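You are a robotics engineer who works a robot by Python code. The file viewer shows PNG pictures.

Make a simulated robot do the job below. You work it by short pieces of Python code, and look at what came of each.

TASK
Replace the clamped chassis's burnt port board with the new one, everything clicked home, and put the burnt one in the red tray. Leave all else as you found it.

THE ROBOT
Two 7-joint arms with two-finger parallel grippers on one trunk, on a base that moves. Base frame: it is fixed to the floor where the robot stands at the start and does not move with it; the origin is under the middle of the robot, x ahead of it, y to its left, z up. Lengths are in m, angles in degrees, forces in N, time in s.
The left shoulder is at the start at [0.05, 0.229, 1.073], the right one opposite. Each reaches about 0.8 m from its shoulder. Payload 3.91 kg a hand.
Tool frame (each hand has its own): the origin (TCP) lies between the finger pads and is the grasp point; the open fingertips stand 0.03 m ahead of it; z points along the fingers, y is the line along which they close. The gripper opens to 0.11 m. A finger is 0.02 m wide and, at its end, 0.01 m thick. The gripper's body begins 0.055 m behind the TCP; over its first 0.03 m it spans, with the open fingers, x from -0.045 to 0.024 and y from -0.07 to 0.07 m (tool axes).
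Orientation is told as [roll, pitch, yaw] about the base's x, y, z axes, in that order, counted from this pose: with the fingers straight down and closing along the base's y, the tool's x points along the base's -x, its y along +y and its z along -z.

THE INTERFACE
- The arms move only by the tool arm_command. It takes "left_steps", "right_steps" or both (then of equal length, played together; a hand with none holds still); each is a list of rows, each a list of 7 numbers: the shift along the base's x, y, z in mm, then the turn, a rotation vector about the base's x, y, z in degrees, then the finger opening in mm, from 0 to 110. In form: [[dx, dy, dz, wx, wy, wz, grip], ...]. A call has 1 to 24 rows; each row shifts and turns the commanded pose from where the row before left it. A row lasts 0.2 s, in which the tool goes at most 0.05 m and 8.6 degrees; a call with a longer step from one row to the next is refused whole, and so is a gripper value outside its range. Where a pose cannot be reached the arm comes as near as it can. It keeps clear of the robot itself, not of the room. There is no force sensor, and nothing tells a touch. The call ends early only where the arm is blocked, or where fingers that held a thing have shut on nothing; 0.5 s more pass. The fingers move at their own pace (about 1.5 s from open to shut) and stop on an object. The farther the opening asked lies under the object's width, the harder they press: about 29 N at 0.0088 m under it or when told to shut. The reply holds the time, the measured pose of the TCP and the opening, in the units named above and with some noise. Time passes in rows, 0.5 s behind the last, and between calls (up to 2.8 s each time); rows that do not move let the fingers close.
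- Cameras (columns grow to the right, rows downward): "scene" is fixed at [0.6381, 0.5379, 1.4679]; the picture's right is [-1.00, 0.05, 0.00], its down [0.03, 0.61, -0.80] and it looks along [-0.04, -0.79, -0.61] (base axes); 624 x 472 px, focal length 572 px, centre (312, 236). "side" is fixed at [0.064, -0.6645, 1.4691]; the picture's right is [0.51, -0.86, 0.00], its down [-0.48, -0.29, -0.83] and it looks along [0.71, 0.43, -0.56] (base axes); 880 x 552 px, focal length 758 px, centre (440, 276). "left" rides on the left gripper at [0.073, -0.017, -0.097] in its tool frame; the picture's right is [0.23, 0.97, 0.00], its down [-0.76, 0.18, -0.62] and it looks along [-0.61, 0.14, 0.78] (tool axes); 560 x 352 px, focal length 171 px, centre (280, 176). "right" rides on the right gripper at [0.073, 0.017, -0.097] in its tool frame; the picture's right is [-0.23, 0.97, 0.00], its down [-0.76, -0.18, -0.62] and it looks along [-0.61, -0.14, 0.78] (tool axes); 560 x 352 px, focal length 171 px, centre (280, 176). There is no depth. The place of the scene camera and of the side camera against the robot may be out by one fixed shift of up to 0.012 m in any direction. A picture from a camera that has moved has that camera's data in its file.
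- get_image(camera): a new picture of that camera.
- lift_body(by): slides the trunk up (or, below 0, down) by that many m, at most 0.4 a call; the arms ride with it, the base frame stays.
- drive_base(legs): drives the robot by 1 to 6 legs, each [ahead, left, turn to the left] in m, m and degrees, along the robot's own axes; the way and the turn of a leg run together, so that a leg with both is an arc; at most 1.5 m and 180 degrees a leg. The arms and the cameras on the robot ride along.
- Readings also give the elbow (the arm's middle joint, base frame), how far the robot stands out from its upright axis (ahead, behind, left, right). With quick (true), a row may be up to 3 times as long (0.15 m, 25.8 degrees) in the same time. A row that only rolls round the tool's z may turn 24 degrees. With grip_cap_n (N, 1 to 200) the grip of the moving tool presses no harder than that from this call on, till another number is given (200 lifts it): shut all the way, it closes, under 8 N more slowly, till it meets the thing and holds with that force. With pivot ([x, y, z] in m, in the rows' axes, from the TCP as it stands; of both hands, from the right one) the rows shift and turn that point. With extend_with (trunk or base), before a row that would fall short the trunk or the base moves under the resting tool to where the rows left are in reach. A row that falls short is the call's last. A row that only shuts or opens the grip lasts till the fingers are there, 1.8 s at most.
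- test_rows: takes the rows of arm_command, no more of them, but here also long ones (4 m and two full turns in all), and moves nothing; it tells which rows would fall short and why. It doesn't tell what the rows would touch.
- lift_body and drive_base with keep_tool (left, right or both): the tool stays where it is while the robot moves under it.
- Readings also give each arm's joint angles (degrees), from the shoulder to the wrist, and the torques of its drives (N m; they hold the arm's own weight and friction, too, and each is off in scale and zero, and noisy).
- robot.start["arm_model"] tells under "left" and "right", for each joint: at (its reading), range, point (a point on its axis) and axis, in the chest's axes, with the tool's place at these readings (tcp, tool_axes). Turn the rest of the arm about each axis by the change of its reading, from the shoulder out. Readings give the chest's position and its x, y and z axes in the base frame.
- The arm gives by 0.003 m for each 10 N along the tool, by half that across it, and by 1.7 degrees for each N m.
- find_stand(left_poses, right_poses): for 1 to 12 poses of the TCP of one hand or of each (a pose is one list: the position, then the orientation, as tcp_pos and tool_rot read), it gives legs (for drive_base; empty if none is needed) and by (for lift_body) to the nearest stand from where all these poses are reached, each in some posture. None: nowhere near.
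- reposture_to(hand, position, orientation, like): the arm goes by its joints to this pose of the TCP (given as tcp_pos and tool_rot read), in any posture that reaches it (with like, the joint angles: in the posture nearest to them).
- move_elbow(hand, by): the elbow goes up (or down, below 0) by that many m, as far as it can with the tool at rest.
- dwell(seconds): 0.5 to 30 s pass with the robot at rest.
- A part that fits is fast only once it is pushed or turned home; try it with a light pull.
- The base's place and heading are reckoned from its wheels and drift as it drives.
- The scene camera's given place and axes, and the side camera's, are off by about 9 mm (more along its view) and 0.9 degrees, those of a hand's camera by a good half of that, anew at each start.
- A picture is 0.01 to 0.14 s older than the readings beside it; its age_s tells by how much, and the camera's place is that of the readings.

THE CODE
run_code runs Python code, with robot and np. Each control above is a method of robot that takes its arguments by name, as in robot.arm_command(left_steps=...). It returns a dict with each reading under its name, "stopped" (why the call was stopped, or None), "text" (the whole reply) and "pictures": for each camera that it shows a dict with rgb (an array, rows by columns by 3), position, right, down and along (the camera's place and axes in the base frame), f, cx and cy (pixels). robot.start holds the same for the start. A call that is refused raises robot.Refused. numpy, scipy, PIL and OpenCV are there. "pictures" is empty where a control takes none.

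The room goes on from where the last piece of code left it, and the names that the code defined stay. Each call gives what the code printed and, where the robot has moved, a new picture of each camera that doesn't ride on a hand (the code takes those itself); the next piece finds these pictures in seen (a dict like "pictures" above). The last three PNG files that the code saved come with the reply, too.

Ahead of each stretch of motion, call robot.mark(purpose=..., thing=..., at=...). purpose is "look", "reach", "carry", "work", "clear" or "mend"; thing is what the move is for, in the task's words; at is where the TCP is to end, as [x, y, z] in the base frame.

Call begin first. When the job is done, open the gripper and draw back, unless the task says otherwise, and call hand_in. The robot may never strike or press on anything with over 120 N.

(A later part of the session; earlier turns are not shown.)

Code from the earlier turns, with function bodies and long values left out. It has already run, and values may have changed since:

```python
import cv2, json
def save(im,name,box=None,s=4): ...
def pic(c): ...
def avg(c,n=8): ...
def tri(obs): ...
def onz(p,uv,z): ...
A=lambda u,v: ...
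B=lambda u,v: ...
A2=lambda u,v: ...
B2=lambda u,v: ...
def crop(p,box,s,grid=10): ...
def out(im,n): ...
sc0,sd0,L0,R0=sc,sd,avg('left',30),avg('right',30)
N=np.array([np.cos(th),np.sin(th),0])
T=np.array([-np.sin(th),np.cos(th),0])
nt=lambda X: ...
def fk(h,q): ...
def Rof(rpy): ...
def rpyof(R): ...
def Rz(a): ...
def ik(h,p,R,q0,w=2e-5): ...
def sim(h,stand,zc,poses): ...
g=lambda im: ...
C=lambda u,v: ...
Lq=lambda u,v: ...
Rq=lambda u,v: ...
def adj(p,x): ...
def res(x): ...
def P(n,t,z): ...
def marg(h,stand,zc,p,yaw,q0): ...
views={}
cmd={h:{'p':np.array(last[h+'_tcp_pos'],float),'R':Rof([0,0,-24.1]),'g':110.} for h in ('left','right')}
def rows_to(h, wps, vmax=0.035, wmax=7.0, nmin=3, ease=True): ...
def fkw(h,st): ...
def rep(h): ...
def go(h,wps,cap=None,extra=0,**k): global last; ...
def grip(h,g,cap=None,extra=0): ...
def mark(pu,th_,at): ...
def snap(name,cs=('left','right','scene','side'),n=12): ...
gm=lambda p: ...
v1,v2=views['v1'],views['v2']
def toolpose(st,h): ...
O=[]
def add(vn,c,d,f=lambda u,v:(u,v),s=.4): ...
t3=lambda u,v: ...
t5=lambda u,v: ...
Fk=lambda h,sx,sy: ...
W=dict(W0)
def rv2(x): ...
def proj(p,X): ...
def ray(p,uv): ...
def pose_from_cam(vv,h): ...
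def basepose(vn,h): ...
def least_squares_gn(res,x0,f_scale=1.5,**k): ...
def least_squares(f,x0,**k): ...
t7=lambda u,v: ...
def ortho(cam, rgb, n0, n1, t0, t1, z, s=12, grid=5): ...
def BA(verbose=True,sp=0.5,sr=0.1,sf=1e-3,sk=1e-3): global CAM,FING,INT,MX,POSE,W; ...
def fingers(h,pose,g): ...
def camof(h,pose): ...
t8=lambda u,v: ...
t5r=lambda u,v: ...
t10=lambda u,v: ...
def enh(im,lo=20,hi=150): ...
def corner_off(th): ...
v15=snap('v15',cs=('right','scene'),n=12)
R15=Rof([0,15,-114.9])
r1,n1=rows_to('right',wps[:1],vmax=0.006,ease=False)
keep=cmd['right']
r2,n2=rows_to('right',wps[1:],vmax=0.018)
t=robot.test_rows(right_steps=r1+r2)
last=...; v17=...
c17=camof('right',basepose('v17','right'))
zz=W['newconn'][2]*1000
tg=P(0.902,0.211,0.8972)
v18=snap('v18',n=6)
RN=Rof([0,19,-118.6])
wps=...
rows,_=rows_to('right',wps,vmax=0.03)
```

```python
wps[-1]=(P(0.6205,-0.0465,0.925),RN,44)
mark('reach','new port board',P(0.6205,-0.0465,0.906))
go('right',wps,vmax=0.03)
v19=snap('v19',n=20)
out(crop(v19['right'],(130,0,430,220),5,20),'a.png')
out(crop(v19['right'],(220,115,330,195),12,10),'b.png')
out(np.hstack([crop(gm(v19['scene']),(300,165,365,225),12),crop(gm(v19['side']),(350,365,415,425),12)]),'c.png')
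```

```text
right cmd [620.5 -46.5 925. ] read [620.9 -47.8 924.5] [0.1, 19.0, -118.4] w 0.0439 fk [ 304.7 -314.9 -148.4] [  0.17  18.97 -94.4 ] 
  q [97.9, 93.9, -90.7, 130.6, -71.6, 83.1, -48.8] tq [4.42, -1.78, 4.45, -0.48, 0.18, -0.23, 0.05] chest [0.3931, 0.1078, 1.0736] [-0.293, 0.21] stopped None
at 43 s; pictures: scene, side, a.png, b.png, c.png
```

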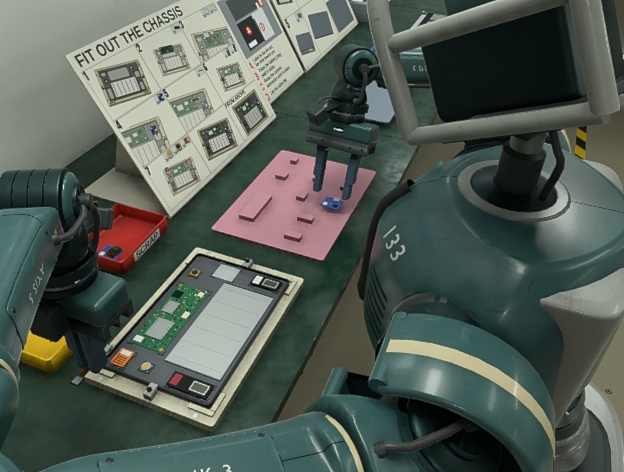

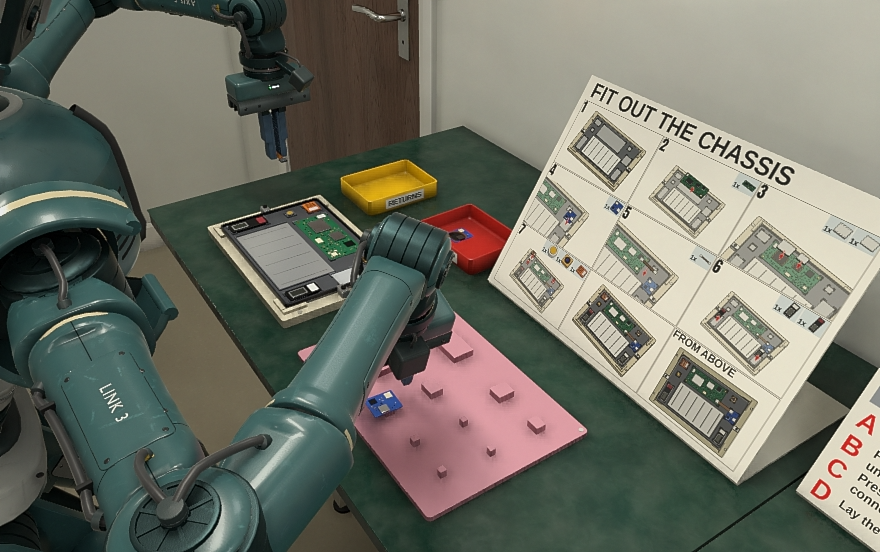

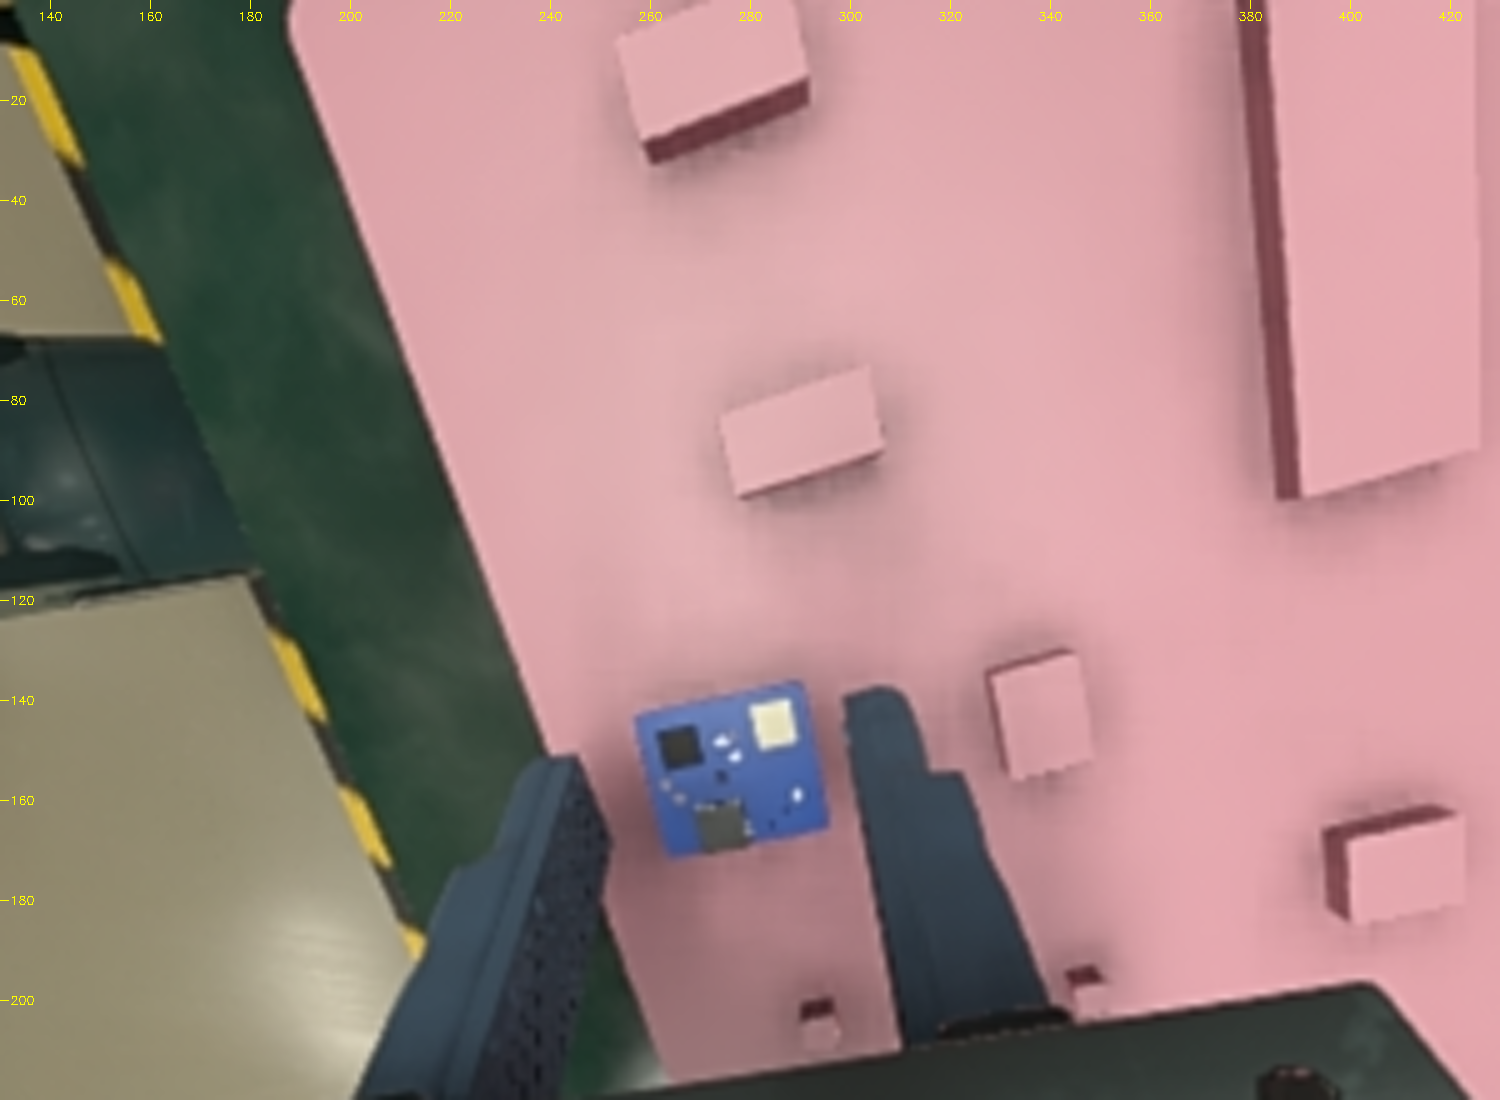

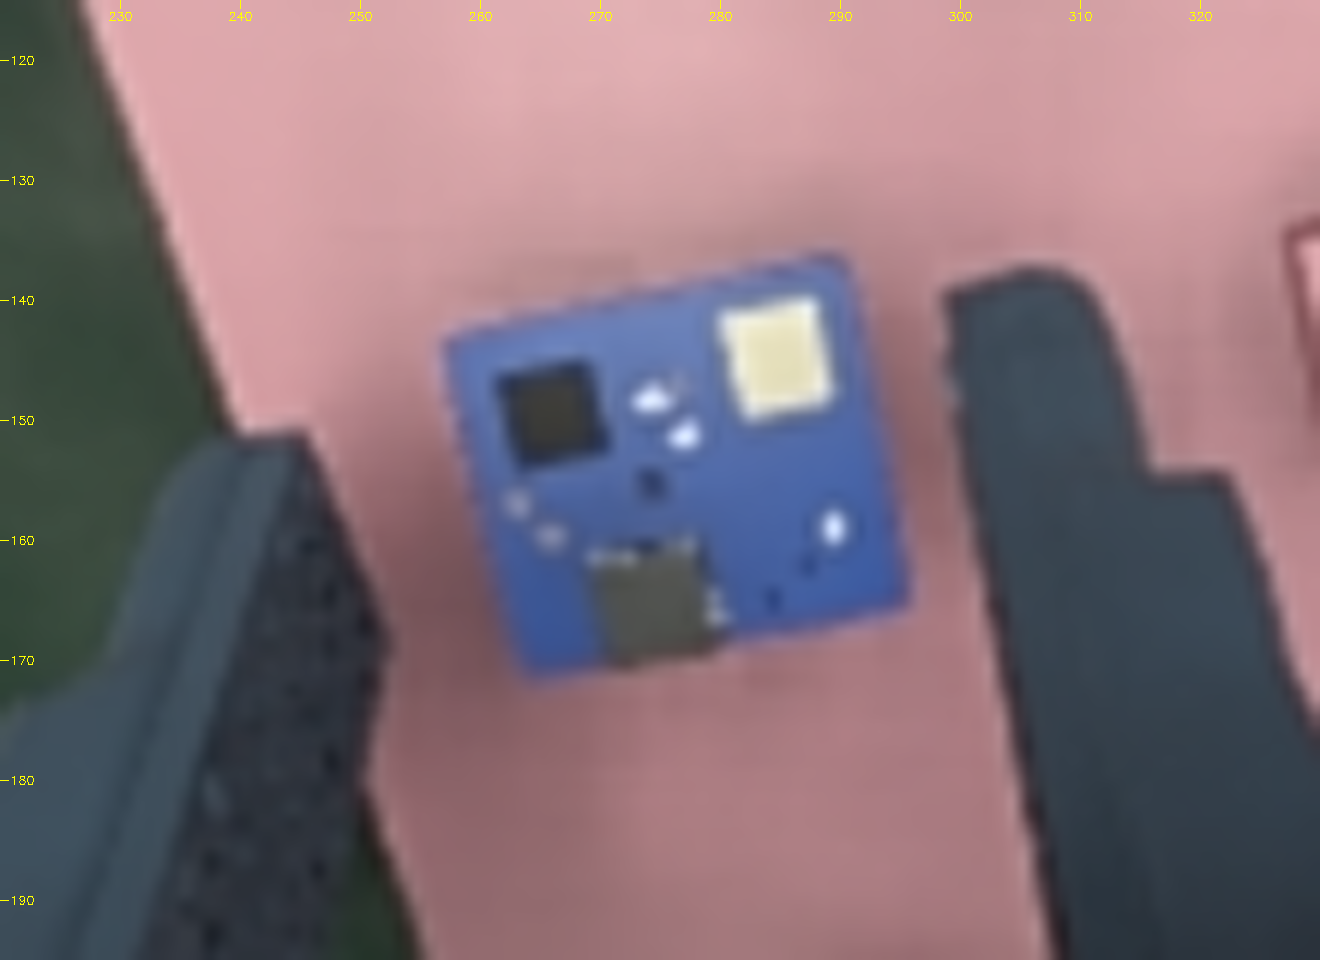

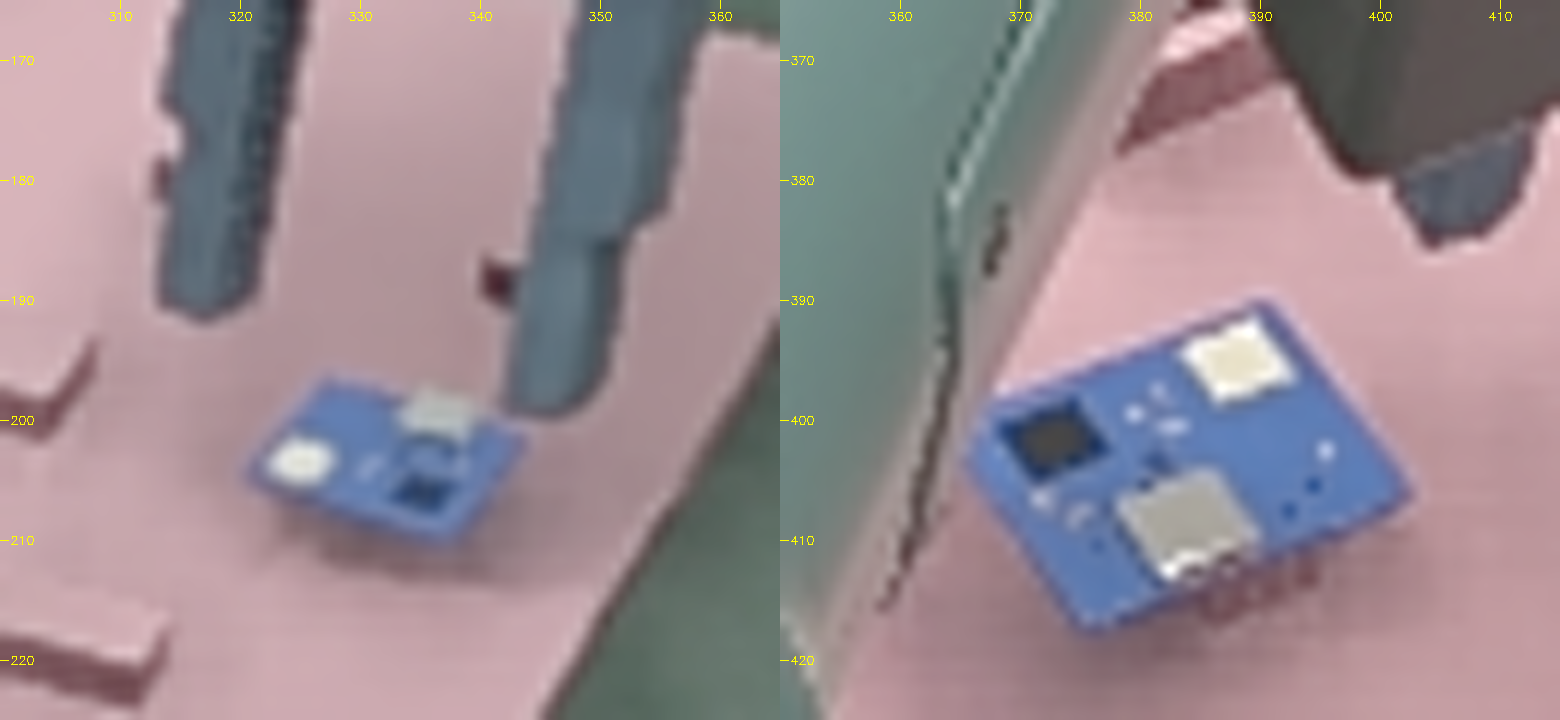

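```python
def cen(rgb,uv,r=9,sign=1,ch=None,s=10):
    x0,y0=int(uv[0])-r,int(uv[1])-r
    a=rgb[y0:y0+2*r+1,x0:x0+2*r+1].astype(np.float32);a=a@np.array([.3,.59,.11],np.float32) if ch is None else a[...,ch]
    a=sign*cv2.resize(a,None,fx=s,fy=s,interpolation=cv2.INTER_CUBIC)
    cx,cy=int((uv[0]-x0)*s),int((uv[1]-y0)*s);fg=a[cy-5:cy+6,cx-5:cx+6].mean();bg=np.percentile(a,25)
    for it in range(2):
        n,lab=cv2.connectedComponents((a>(fg+bg)/2).astype(np.uint8));m=(lab==lab[cy,cx]).astype(np.uint8)
        ring=(cv2.dilate(m,np.ones((31,31)))-cv2.dilate(m,np.ones((17,17))))>0;bg=np.median(a[ring])
    ys,xs=np.nonzero(m);return (x0+(xs.mean()+.5)/s,y0+(ys.mean()+.5)/s),m.sum()/s/s
t12=lambda u,v:(220+u/12,115+v/12)
add('v19','right',{'newconn':(777,359),'newchip':(552,414),'newdot':(834,527),'newd2':(684,435),Fk('right',1,-1):(305,429),Fk('right',-1,-1):(392,643),Fk('right',1,1):(940,291)},t12,.2)
add('v19','side',{'newdot':(350+(1326-780)/12,365+450/12),'newd2':(350+(1173-780)/12,365+426/12),Fk('right',-1,1):(350+(1431-780)/12,365+255/12)},s=.3)
add('v19','scene',{Fk('right',1,-1):(341.7,199.6),Fk('right',1,1):(318.2,192.5)},s=.4)
W['newdot']=P(.632,-.049,.876);W['newd2']=P(.622,-.039,.876)
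for i,o in enumerate(O):
    if o[2] in('newconn','sockP','newchip'):
        rgb={'scene':sc0,'side':sd0}[o[1]]['rgb'] if (o[0]=='v1' and o[1] in('scene','side')) else views[o[0]][o[1]]['rgb']
        uv,ar=cen(rgb,o[3],sign=-1 if o[2]=='newchip' else 1)
        d=np.array(uv)-o[3];print(o[:3],d.round(2),round(ar,1))
        if np.abs(d).max()<.5:O[i]=o[:3]+(uv,0.15)
BA(verbose=False)
for k in ['newconn','newchip','newdot','newd2','sockP','dot','matA','matC']:print(k,(nt(W[k])*1000).round(2))
for vn in ('v10','v11','v12','v19'):
    print(nt(POSE[(vn,'right')][0])*1000,rpyof(POSE[(vn,'right')][1]),[ (nt(x)*1000).round(1) for x in fingers('right',POSE[(vn,'right')],views[vn]['st']['right_gripper_width'])])
print(nt(basepose('v19','right')[0])*1000)
def sample(cam,img,X):
    uv=proj(cam,X).astype(np.float32)-.5
    return cv2.remap(img.astype(np.float32),uv[...,0],uv[...,1],cv2.INTER_CUBIC)
def fitrect(cam,img,c,yaw,z,hn=17,ht=15,skip=None):
    # img: high inside; c=(n,t) mm; yaw deg ccw from N
    for it in range(3):
        a=np.radians(yaw);en=np.array([np.cos(a),np.sin(a)]);et=np.array([-np.sin(a),np.cos(a)]);A_=[];b_=[]
        for name,nr,tg_,h,hl in [('n+',en,et,hn,ht),('n-',-en,-et,hn,ht),('t+',et,-en,ht,hn),('t-',-et,en,ht,hn)]:
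            ss=np.arange(-hl+2.5,hl-2.4,.5)
            if skip and name in skip: ss=ss[(ss<skip[name][0])|(ss>skip[name][1])]
            if not len(ss):continue
            dd=np.arange(-2,2.01,.05);Q=np.array(c)+ss[:,None,None]*tg_+(h+dd[None,:,None])*nr
            pr=sample(cam,img,(Q[...,:1]*N+Q[...,1:]*T+[0,0,z])/1000)
            for s_,p_ in zip(ss,pr):
                i_,o_=p_[:8].mean(),p_[-8:].mean();e=dd[0]+((p_-o_)/(i_-o_)>.5).sum()*.05-.025
                A_.append([nr[0],nr[1],-s_,name[0]=='n',name[0]=='t']);b_.append(e)
        A_=np.array(A_,float);x=np.linalg.solve(A_.T@A_+np.diag([0,0,0,1,1])*.5,A_.T@np.array(b_));c=np.array(c)+x[:2];yaw+=np.degrees(x[2]);hn+=x[3];ht+=x[4]
    return c.round(2),round(yaw,2),round(2*hn,2),round(2*ht,2),np.std(b_).round(2)
blue=lambda rgb:rgb[...,2].astype(float)-rgb[...,0]
zt=W['newconn'][2]*1000-0.4
print(fitrect(CAM[('v19','right')],-v19['right']['rgb'][...,0].astype(float),(620.5,-42.3),-3.8,zt,skip={'t-':(-11,3)}))
print(fitrect(CAM['side'],-sd0['rgb'][...,0].astype(float),(620.5,-42.3),-3.8,zt-.6,skip={'t-':(-11,5)}))
print(fitrect(CAM[('v1','right')],-v1['right']['rgb'][...,0].astype(float),(620.5,-42.3),-3.8,zt,skip={'t-':(-11,3)}))
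```

```text
('v1', 'scene', 'newconn') [ 0.19 -0.05] 12.9
('v1', 'side', 'newconn') [0.12 0.36] 38.6
('v1', 'scene', 'newchip') [-0.08 -0.67] 29.6
('v1', 'side', 'newchip') [1.43 1.97] 180.0
('v1', 'right', 'newconn') [ 0.1  -0.02] 21.6
('v1', 'right', 'newchip') [ 0.05 -0.11] 18.2
('v8', 'right', 'sockP') [0.18 0.31] 51.9
('v7', 'scene', 'sockP') [0.15 0.01] 21.4
('v7', 'side', 'sockP') [-0.07  0.21] 21.2
('v9', 'right', 'sockP') [0.11 0.13] 80.1
('v10', 'right', 'sockP') [ 0.11 -0.05] 86.9
('v11', 'right', 'sockP') [0.12 0.02] 87.4
('v12', 'right', 'sockP') [-0.15 -0.24] 85.8
('v19', 'right', 'newconn') [-0.01 -0.22] 71.8
('v19', 'right', 'newchip') [0.04 0.26] 66.9
newconn [631.29 -34.34 876.13]
newchip [612.37 -33.99 877.09]
newdot [631.98 -49.   876.26]
newd2 [622.15 -38.42 876.03]
sockP [713.91 203.76 877.51]
dot [715.54 189.31 877.87]
matA [ 581.51 -191.04  865.7 ]
matC [583.48 100.56 865.66]
[703.1747 195.5177 906.6262] [   0.0085    7.9373 -115.2356] [array([724.9, 209.1, 878.3]), array([681.7, 209.4, 878.2]), array([724.7, 189.9, 875.6]), array([681.5, 190.2, 875.6])]
[703.8668 194.6171 906.6041] [  -0.0447    8.0781 -114.7673] [array([723.9, 208.5, 878.2]), array([683.7, 208.4, 878.3]), array([723.9, 189.2, 875.5]), array([683.7, 189.2, 875.6])]
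[703.9407 191.584  907.1559] [  -0.2386   16.1042 -114.7516] [array([721.8, 209.3, 881. ]), array([685.9, 209.2, 881.1]), array([721.8, 190.6, 875.6]), array([685.9, 190.6, 875.7])]
[621.0956 -46.9822 924.2186] [   0.09     18.9925 -118.4261] [array([645.5, -29.6, 899. ]), array([599.1, -26.6, 899. ]), array([644.4, -47.9, 892.7]), array([598. , -44.9, 892.7])]
[621.0226 -46.8566 924.2354]
(array([620.78, -41.52]), np.float64(-4.12), np.float64(34.13), np.float64(30.07), np.float64(0.11))
(array([620.37, -42.6 ]), np.float64(-5.22), np.float64(34.24), np.float64(31.12), np.float64(0.57))
(array([620.9 , -41.82]), np.float64(-7.0), np.float64(34.07), np.float64(28.66), np.float64(0.49))
at 43 s; pictures: none, as the robot has not moved
```

```python
RN=Rof([-0.08,19,-119.08]);tg=P(0.6199,-0.0452,0.9060)
mark('reach','new port board',tg)
go('right',[(tg,RN,38)],vmax=0.006)
v20=snap('v20',n=20)
c=camof('right',basepose('v20','right'))
for k in ['newconn','newchip']:
    uv,ar=cen(v20['right']['rgb'],proj(c,W[k]),sign=-1 if k=='newchip' else 1,r=10);print(k,uv,proj(c,W[k]),ar);O.append(('v20','right',k,uv,.15))
BA(verbose=False)
def show(vn,h='right'):
    print(vn,nt(POSE[(vn,h)][0])*1000,rpyof(POSE[(vn,h)][1]),[ (nt(x)*1000).round(1) for x in fingers(h,POSE[(vn,h)],views[vn]['st'][h+'_gripper_width'])],'raw',nt(basepose(vn,h)[0])*1000)
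show('v19');show('v20');print(nt(W['newconn'])*1000)
print(fitrect(CAM[('v20','right')],-v20['right']['rgb'][...,0].astype(float),(620.7,-41.5),-4,W['newconn'][2]*1000-.4,skip={'t-':(-11,3),'n+':(-20,20)}))
out(crop(v20['right'],(220,115,330,195),12,10),'b.png')
out(np.hstack([crop(gm(v20['scene']),(305,175,360,225),14),crop(gm(v20['side']),(355,375,415,425),14)]),'c.png')
```

```text
right cmd [619.9 -45.2 906. ] read [620.8 -43.8 906.9] [0.2, 18.8, -119.0] w 0.0381 fk [ 304.3 -312.8 -166.7] [  0.16  18.95 -94.88] 
  q [95.5, 94.1, -92.4, 131.3, -74.2, 79.8, -48.8] tq [4.11, -1.35, 4.65, -0.01, 0.17, -0.38, 0.03] chest [0.3932, 0.1078, 1.0736] [-0.293, 0.21] stopped None
newconn (np.float64(284.9585212163256), np.float64(150.45687940802404)) [285.3726 151.2648] 86.49
newchip (np.float64(264.32014188772365), np.float64(156.2076434299815)) [264.6525 156.9158] 81.05
v19 [621.0686 -46.8168 924.202 ] [   0.0887   18.9979 -118.4233] [array([645.5, -29.4, 899. ]), array([599.1, -26.4, 899. ]), array([644.4, -47.7, 892.7]), array([597.9, -44.7, 892.6])] raw [621.0226 -46.8566 924.2354]
v20 [620.6283 -44.2903 906.779 ] [   0.1276   18.8946 -118.985 ] [array([642.4, -27. , 881.6]), array([601.8, -24. , 881.5]), array([641. , -45.3, 875.3]), array([600.4, -42.3, 875.2])] raw [620.5292 -43.775  906.6826]
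[631.2457 -34.1438 876.1276]
(array([620.67, -41.28]), np.float64(-4.41), np.float64(34.0), np.float64(30.27), np.float64(0.29))
at 45 s; pictures: scene, side, b.png, c.png
```

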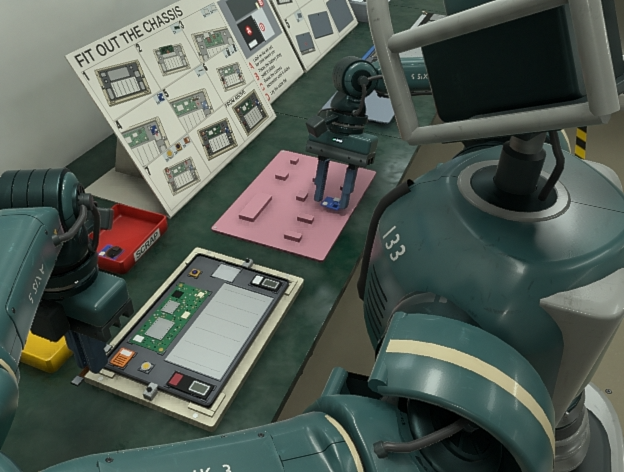

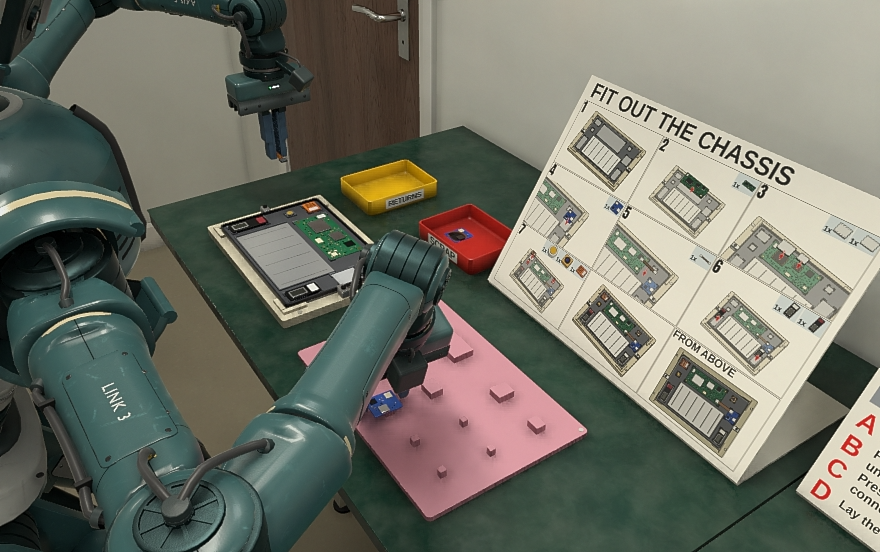

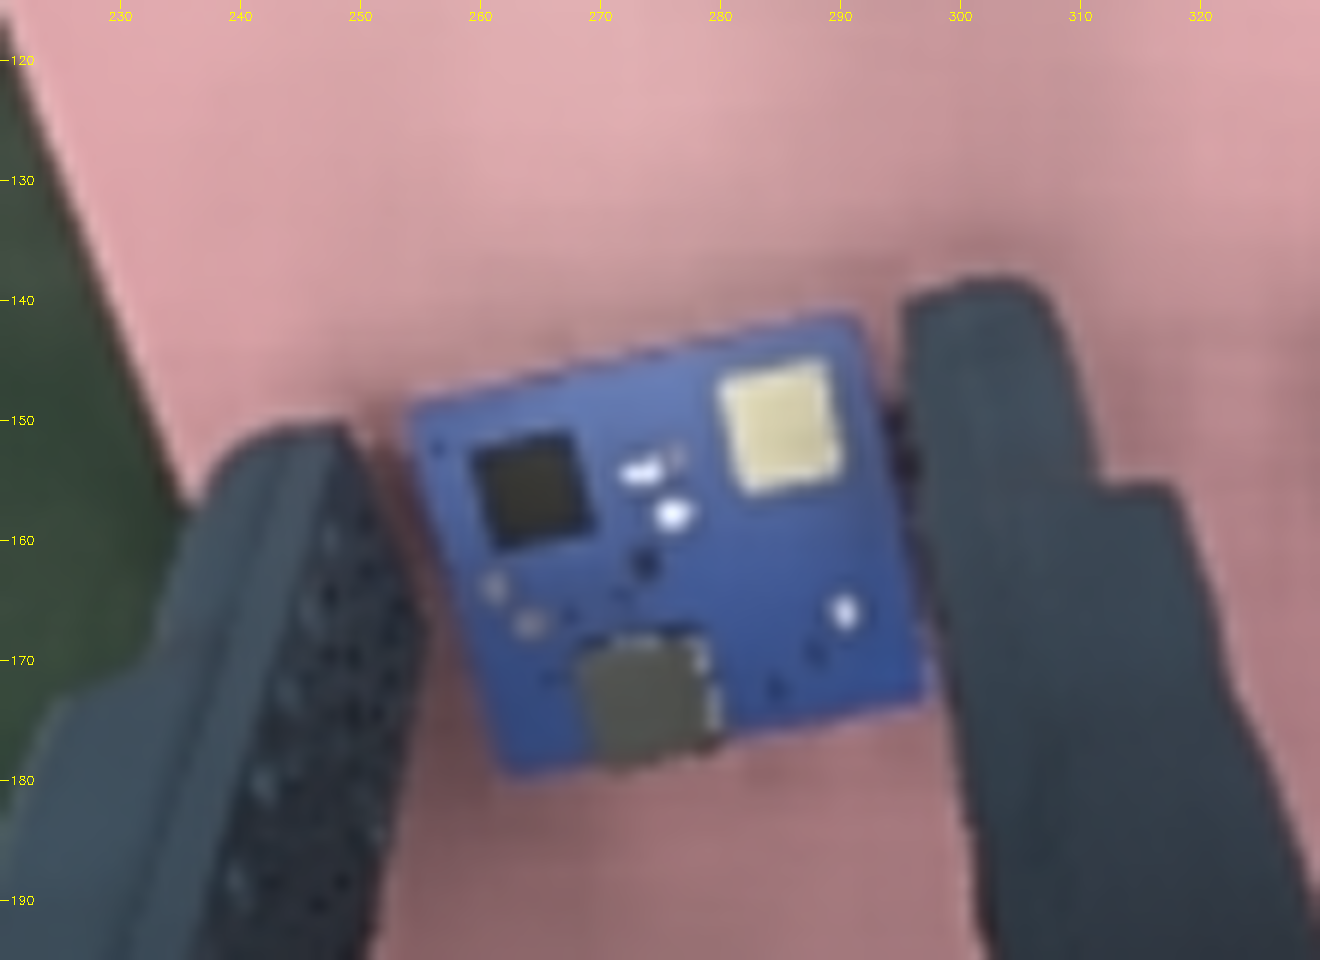

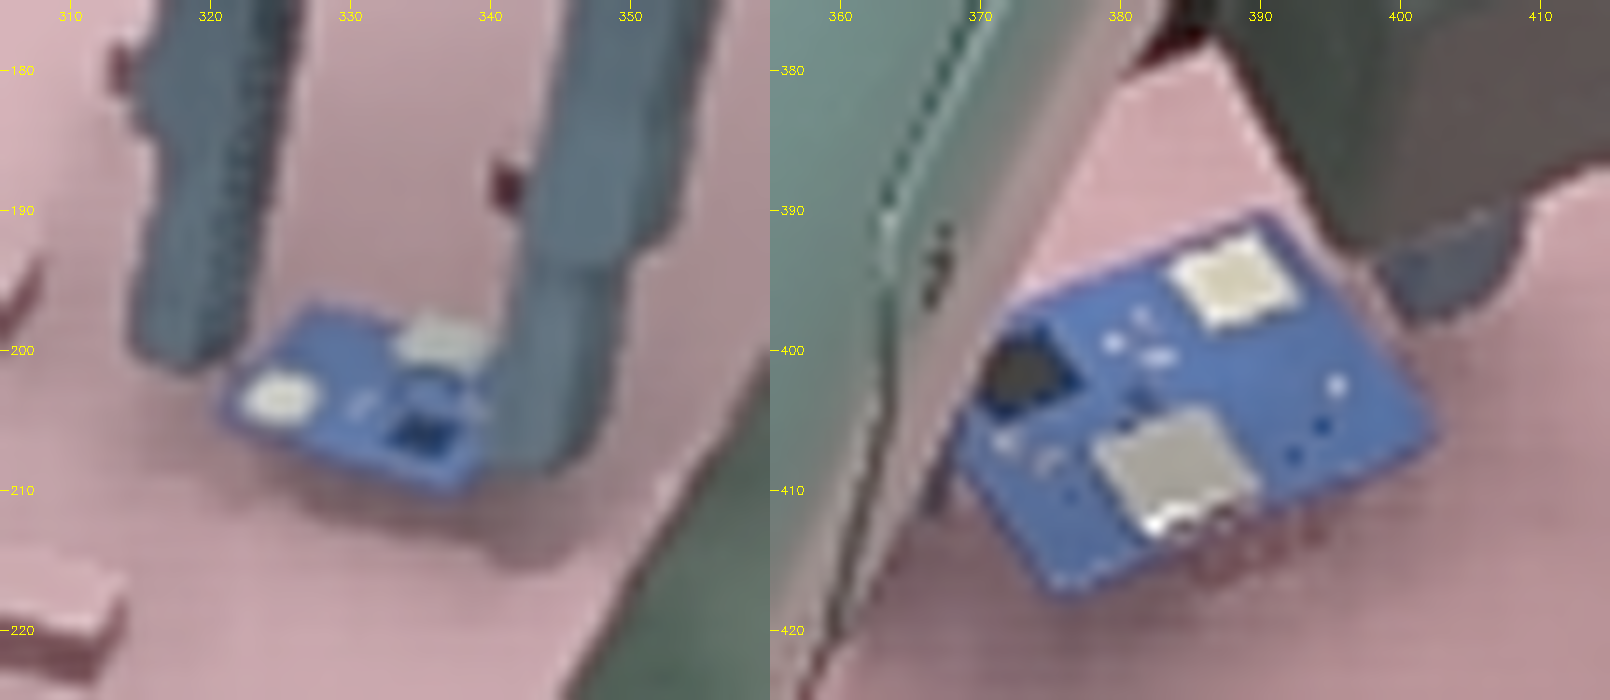

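```python
add('v20','side',{Fk('right',-1,1):(355+(1406-770)/14,375+334/14)},s=.25)
add('v20','scene',{Fk('right',1,1):(305+199/14,175+383/14)},s=.4)
BA(verbose=False);show('v20');print(nt(W['newconn'])*1000)
X,e=tri([(CAM['side'],(355+(1406-770)/14,375+334/14)),(CAM[('v20','right')],proj(CAM[('v20','right')],fingers('right',POSE[('v20','right')],0.0381)[2]))]);print(nt(X)*1000,e)
want=P(0.62045,-0.0457,W['newconn'][2]-0.0022+0.03149)
d=want-POSE[('v20','right')][0];print(nt(d)*1000)
go('right',[(cmd['right']['p']+d,None,38)],nmin=2,ease=False)
v21=snap('v21',n=20)
c=camof('right',basepose('v21','right'))
for k in ['newconn','newchip']:
    uv,ar=cen(v21['right']['rgb'],proj(c,W[k]),sign=-1 if k=='newchip' else 1,r=10);print(k,uv,proj(c,W[k]),ar);O.append(('v21','right',k,uv,.15))
BA(verbose=False);show('v21');print(nt(W['newconn'])*1000)
out(crop(v21['right'],(220,115,330,195),12,10),'b.png')
out(np.hstack([crop(gm(v21['scene']),(305,175,360,225),14),crop(gm(v21['side']),(355,375,415,425),14)]),'c.png')
```

```text
v20 [620.4862 -44.3555 906.1982] [   0.1186   18.8908 -118.9892] [array([642.2, -27. , 881. ]), array([601.6, -24. , 880.9]), array([640.9, -45.3, 874.7]), array([600.3, -42.3, 874.6])] raw [620.5292 -43.775  906.6826]
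[631.2724 -34.068  876.4059]
[640.6518 -45.2356 874.6174] [np.float64(0.00025357206324648615), np.float64(0.0002535720632463918)]
[-0.0362 -1.3445 -0.5023]
right cmd [619.8638 -46.5445 905.4977] read [620.2 -46.5 905.3] [0.2, 18.8, -118.9] w 0.0381 fk [ 304.6 -313.6 -166.7] [  0.22  18.96 -94.87] 
  q [95.5, 94.2, -92.4, 131.2, -74.2, 79.8, -49.0] tq [4.06, -0.4, 4.44, -0.52, 0.26, -0.31, 0.01] chest [0.3932, 0.1078, 1.0736] [-0.293, 0.21] stopped None
newconn (np.float64(284.36891767415085), np.float64(149.68879101899827)) [284.4595 149.7489] 86.85
newchip (np.float64(263.5271718377088), np.float64(155.40976133651552)) [263.5265 155.5096] 83.8
v21 [620.7446 -45.337  905.2508] [   0.1363   18.8754 -118.9314] [array([642.5, -28. , 880. ]), array([601.9, -25. , 880. ]), array([641.1, -46.3, 873.8]), array([600.6, -43.3, 873.7])] raw [620.7227 -45.2893 905.1971]
[631.2543 -34.0546 876.398 ]
at 45 s; pictures: scene, side, b.png, c.png
```

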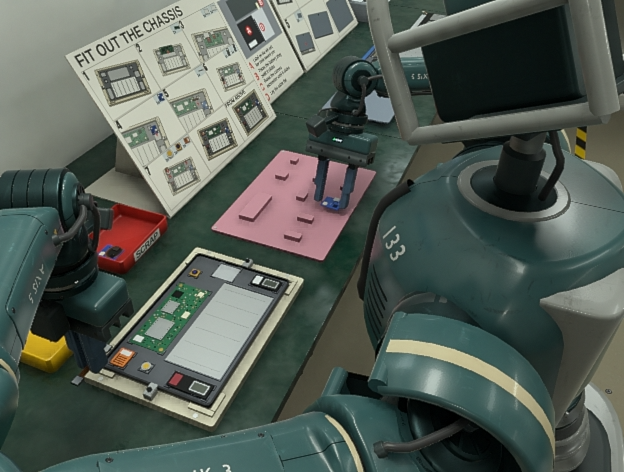

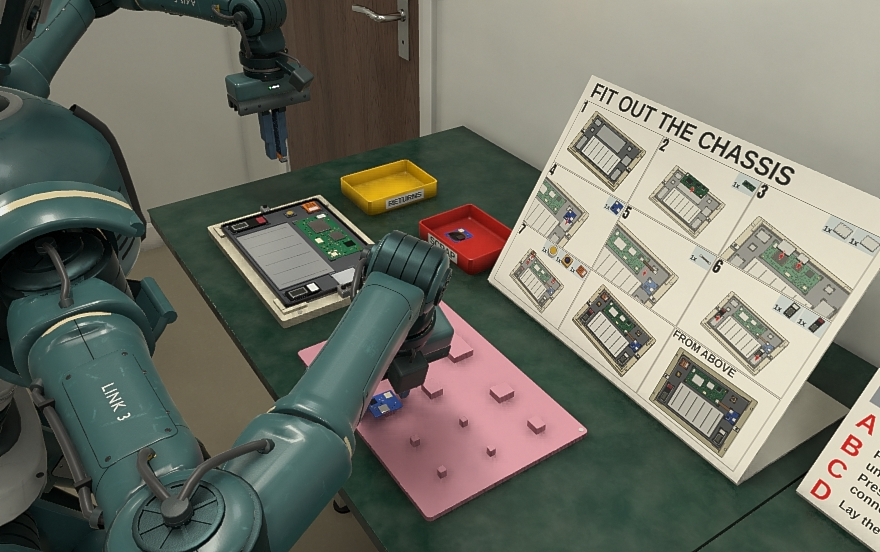

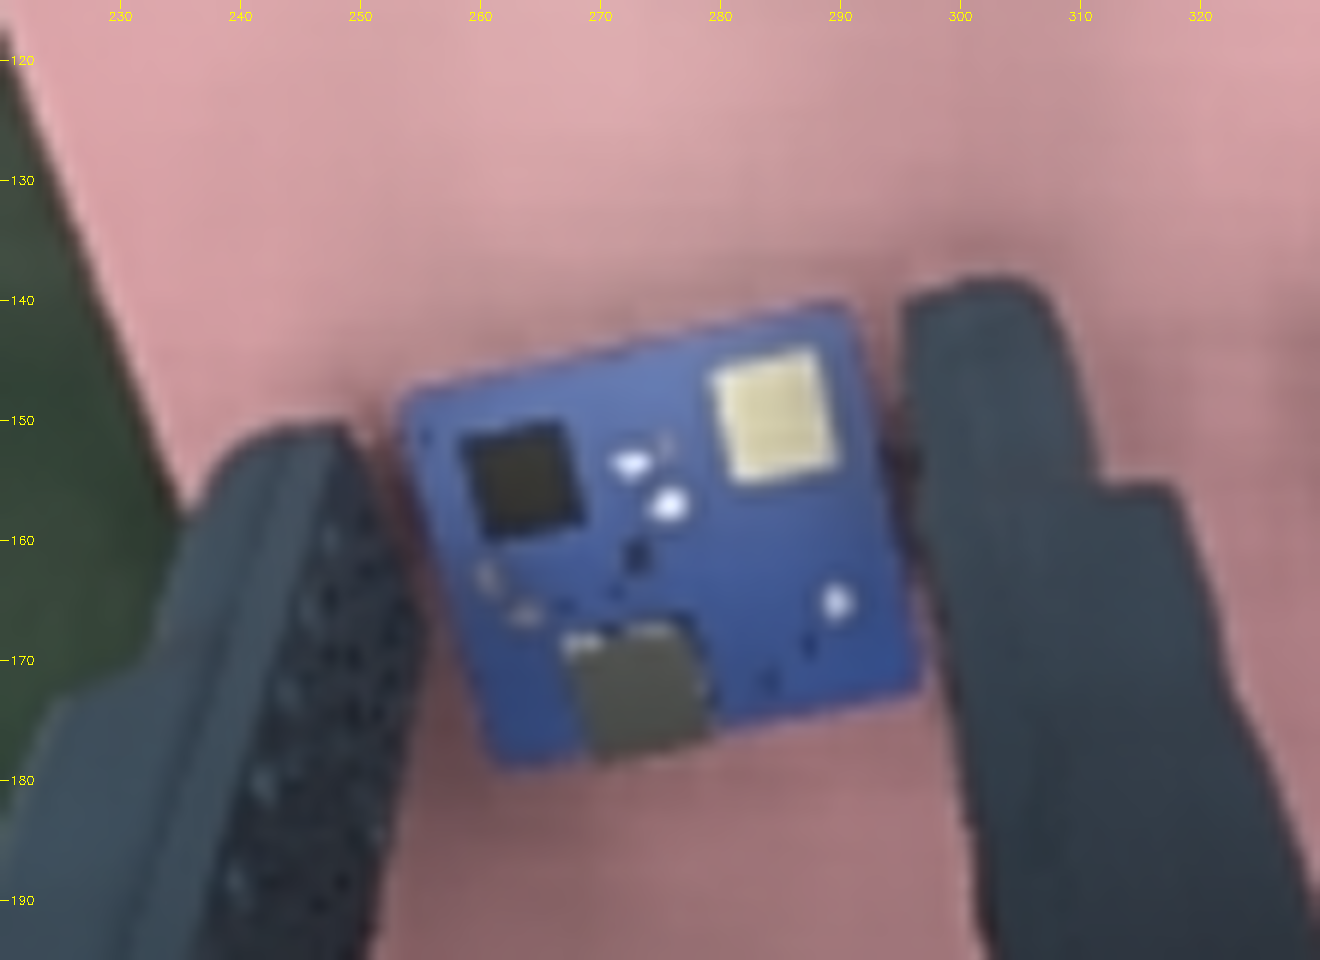

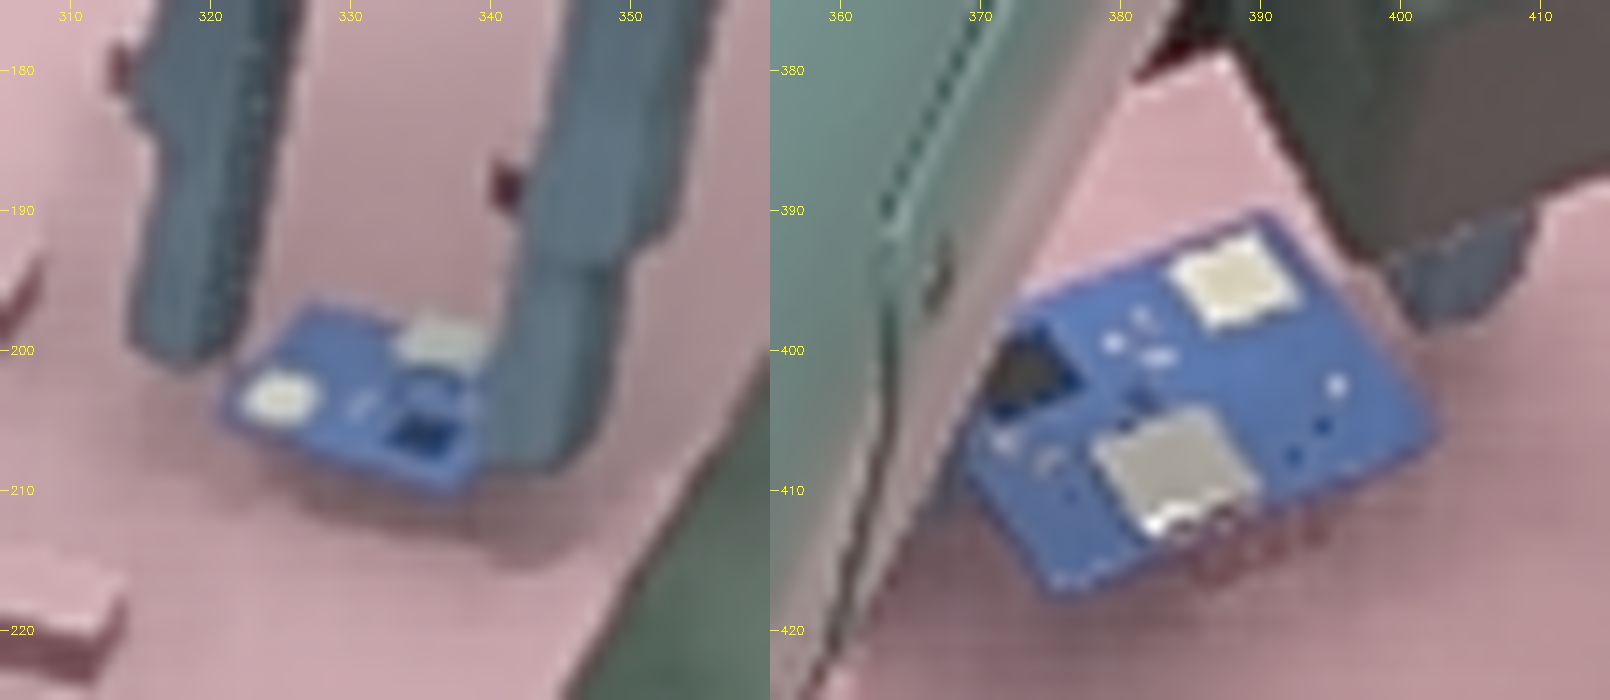

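```python
grip('right',0,cap=20,extra=2)
v22=snap('v22',n=12)
print(cen(v22['right']['rgb'],(284.4,149.7),r=10),cen(v22['right']['rgb'],(263.5,155.4),r=10,sign=-1))
if 0.032<last['right_gripper_width']<0.0345:
    mark('carry','new port board to its seat',P(0.7038,0.1915,0.907))
    go('right',[(cmd['right']['p']+[0,0,0.018],None,0)],vmax=0.005)
    v23=snap('v23',n=12)
    print(cen(v23['right']['rgb'],(284.4,149.7),r=10),cen(v23['right']['rgb'],(263.5,155.4),r=10,sign=-1))
    out(np.hstack([crop(v22['right'],(230,125,320,195),9,10),crop(v23['right'],(230,125,320,195),9,10)]),'a.png')
    out(np.hstack([crop(gm(v23['scene']),(305,170,360,220),14),crop(gm(v23['side']),(355,365,415,415),14)]),'c.png')
```

```text
right cmd [619.8638 -46.5445 905.4977] read [620.9 -44.8 905.3] [0.2, 18.8, -118.9] w 0.0329 fk [ 304.5 -313.7 -167.6] [  0.16  18.95 -94.92] 
  q [95.4, 94.2, -92.5, 131.2, -74.3, 79.7, -49.0] tq [4.38, -0.89, 4.39, -0.23, 0.25, -0.29, 0.05] chest [0.3932, 0.1078, 1.0736] [-0.293, 0.21] stopped None
((np.float64(284.8271487508595), np.float64(149.80169608067843)), np.float64(87.26)) ((np.float64(263.83971401105504), np.float64(155.5577986061043)), np.float64(83.22))
right cmd [619.8638 -46.5445 923.4977] read [620.  -46.3 923.2] [0.2, 18.8, -118.9] w 0.0329 fk [ 304.4 -314.6 -150.1] [  0.09  18.92 -94.93] 
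  q [96.8, 94.0, -90.0, 130.8, -71.9, 82.7, -48.3] tq [4.87, -1.47, 4.48, -1.04, 0.32, -0.23, 0.07] chest [0.3932, 0.1078, 1.0736] [-0.293, 0.21] stopped None
((np.float64(284.82707064905225), np.float64(149.79762780011487)), np.float64(87.05)) ((np.float64(260.91664671455175), np.float64(158.4215216812982)), np.float64(150.35999999999999))
at 48 s; pictures: scene, side, a.png, c.png
```

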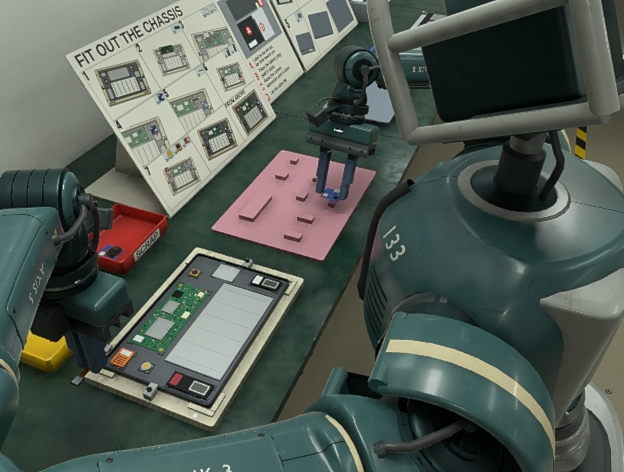

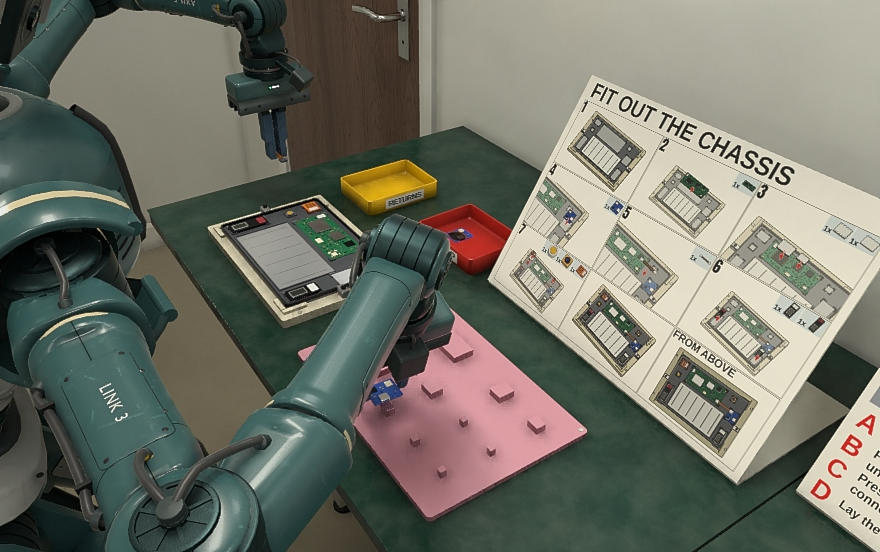

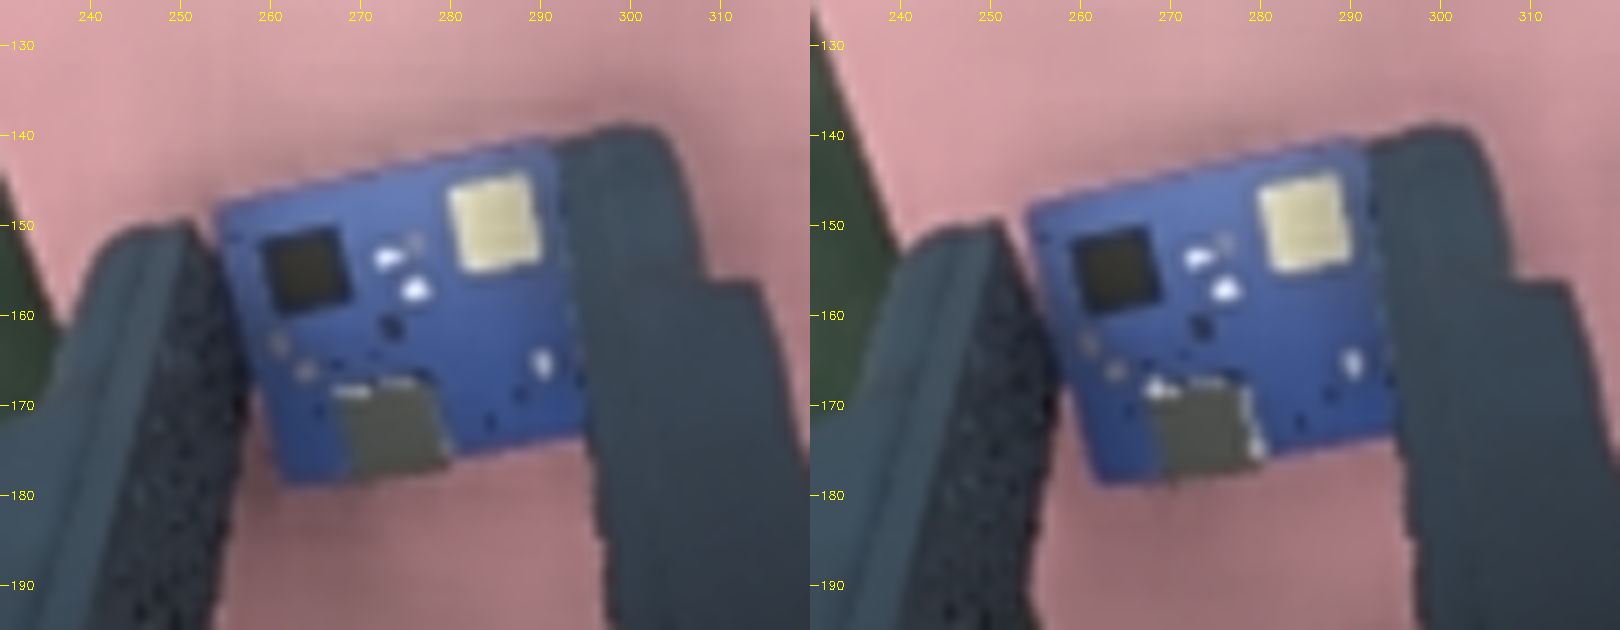

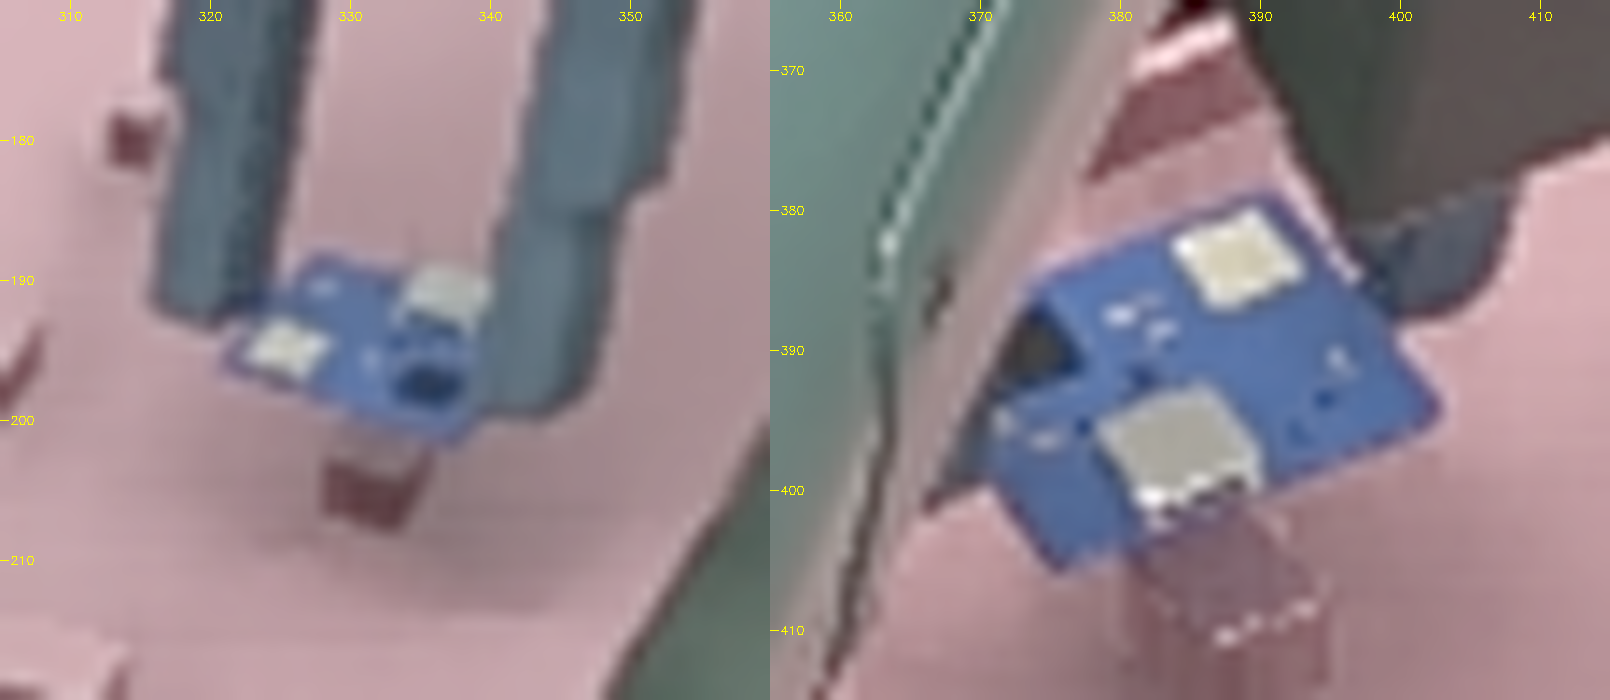

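```python
RS=Rof([0.12,18.9,-114.95])
c=camof('right',(P(0.7039,0.1915,0.9071),RS));X=onz(c,(284.83,149.80),W['sockP'][2]);print(nt(X)*1000,nt(W['sockP'])*1000)
seat_p=P(0.7039,0.1915,0.9071)+W['sockP']-X;print(nt(seat_p)*1000)
RSc=Rof([-0.05,19,-115.1]);off=P(0.0004,0.0004,0)
hv=seat_p-off
wps=[(P(0.625,-0.03,0.938),None,0),(P(0.695,0.17,0.940),RSc,0),(hv+[0,0,0.025],None,0)]
r1,n1=rows_to('right',wps,vmax=0.02);keep=cmd['right'];cmd['right']=n1
r2,n2=rows_to('right',[(hv+[0,0,0.0055],None,0)],vmax=0.006);cmd['right']=keep
print(len(r1+r2));t=robot.test_rows(right_steps=r1+r2);print(t['text'])
if 'every row' in t['text']:
    mark('carry','new port board to its seat',seat_p)
    last=robot.arm_command(right_steps=r1+r2);cmd['right']=n2;rep('right')
    v24=snap('v24',n=20)
    out(crop(v24['right'],(200,90,340,200),10,10),'a.png')
    out(crop(gm(v24['scene']),(190,235,260,300),11),'b.png')
    out(np.vstack([crop(v15['right'],(100,0,460,230),3,20),crop(v24['right'],(100,0,460,230),3,20)]),'c.png')
```

```text
[713.8837 203.2117 877.6562] [713.9265 203.7884 877.6562]
[703.9429 192.0767 907.1   ]
20
every row is in reach
right cmd [703.5429 191.6767 912.6   ] read [705.3 192.  911.5] [0.1, 18.9, -115.1] w 0.0329 fk [ 392.1  -77.1 -160.9] [  0.12  19.06 -91.16] 
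  q [98.1, 42.2, -95.7, 117.1, -79.9, 68.6, -15.4] tq [10.92, -0.24, 5.26, -0.7, 0.05, -0.49, 0.04] chest [0.3932, 0.1078, 1.0738] [-0.293, 0.21] stopped None
at 52 s; pictures: scene, side, a.png, b.png, c.png
```

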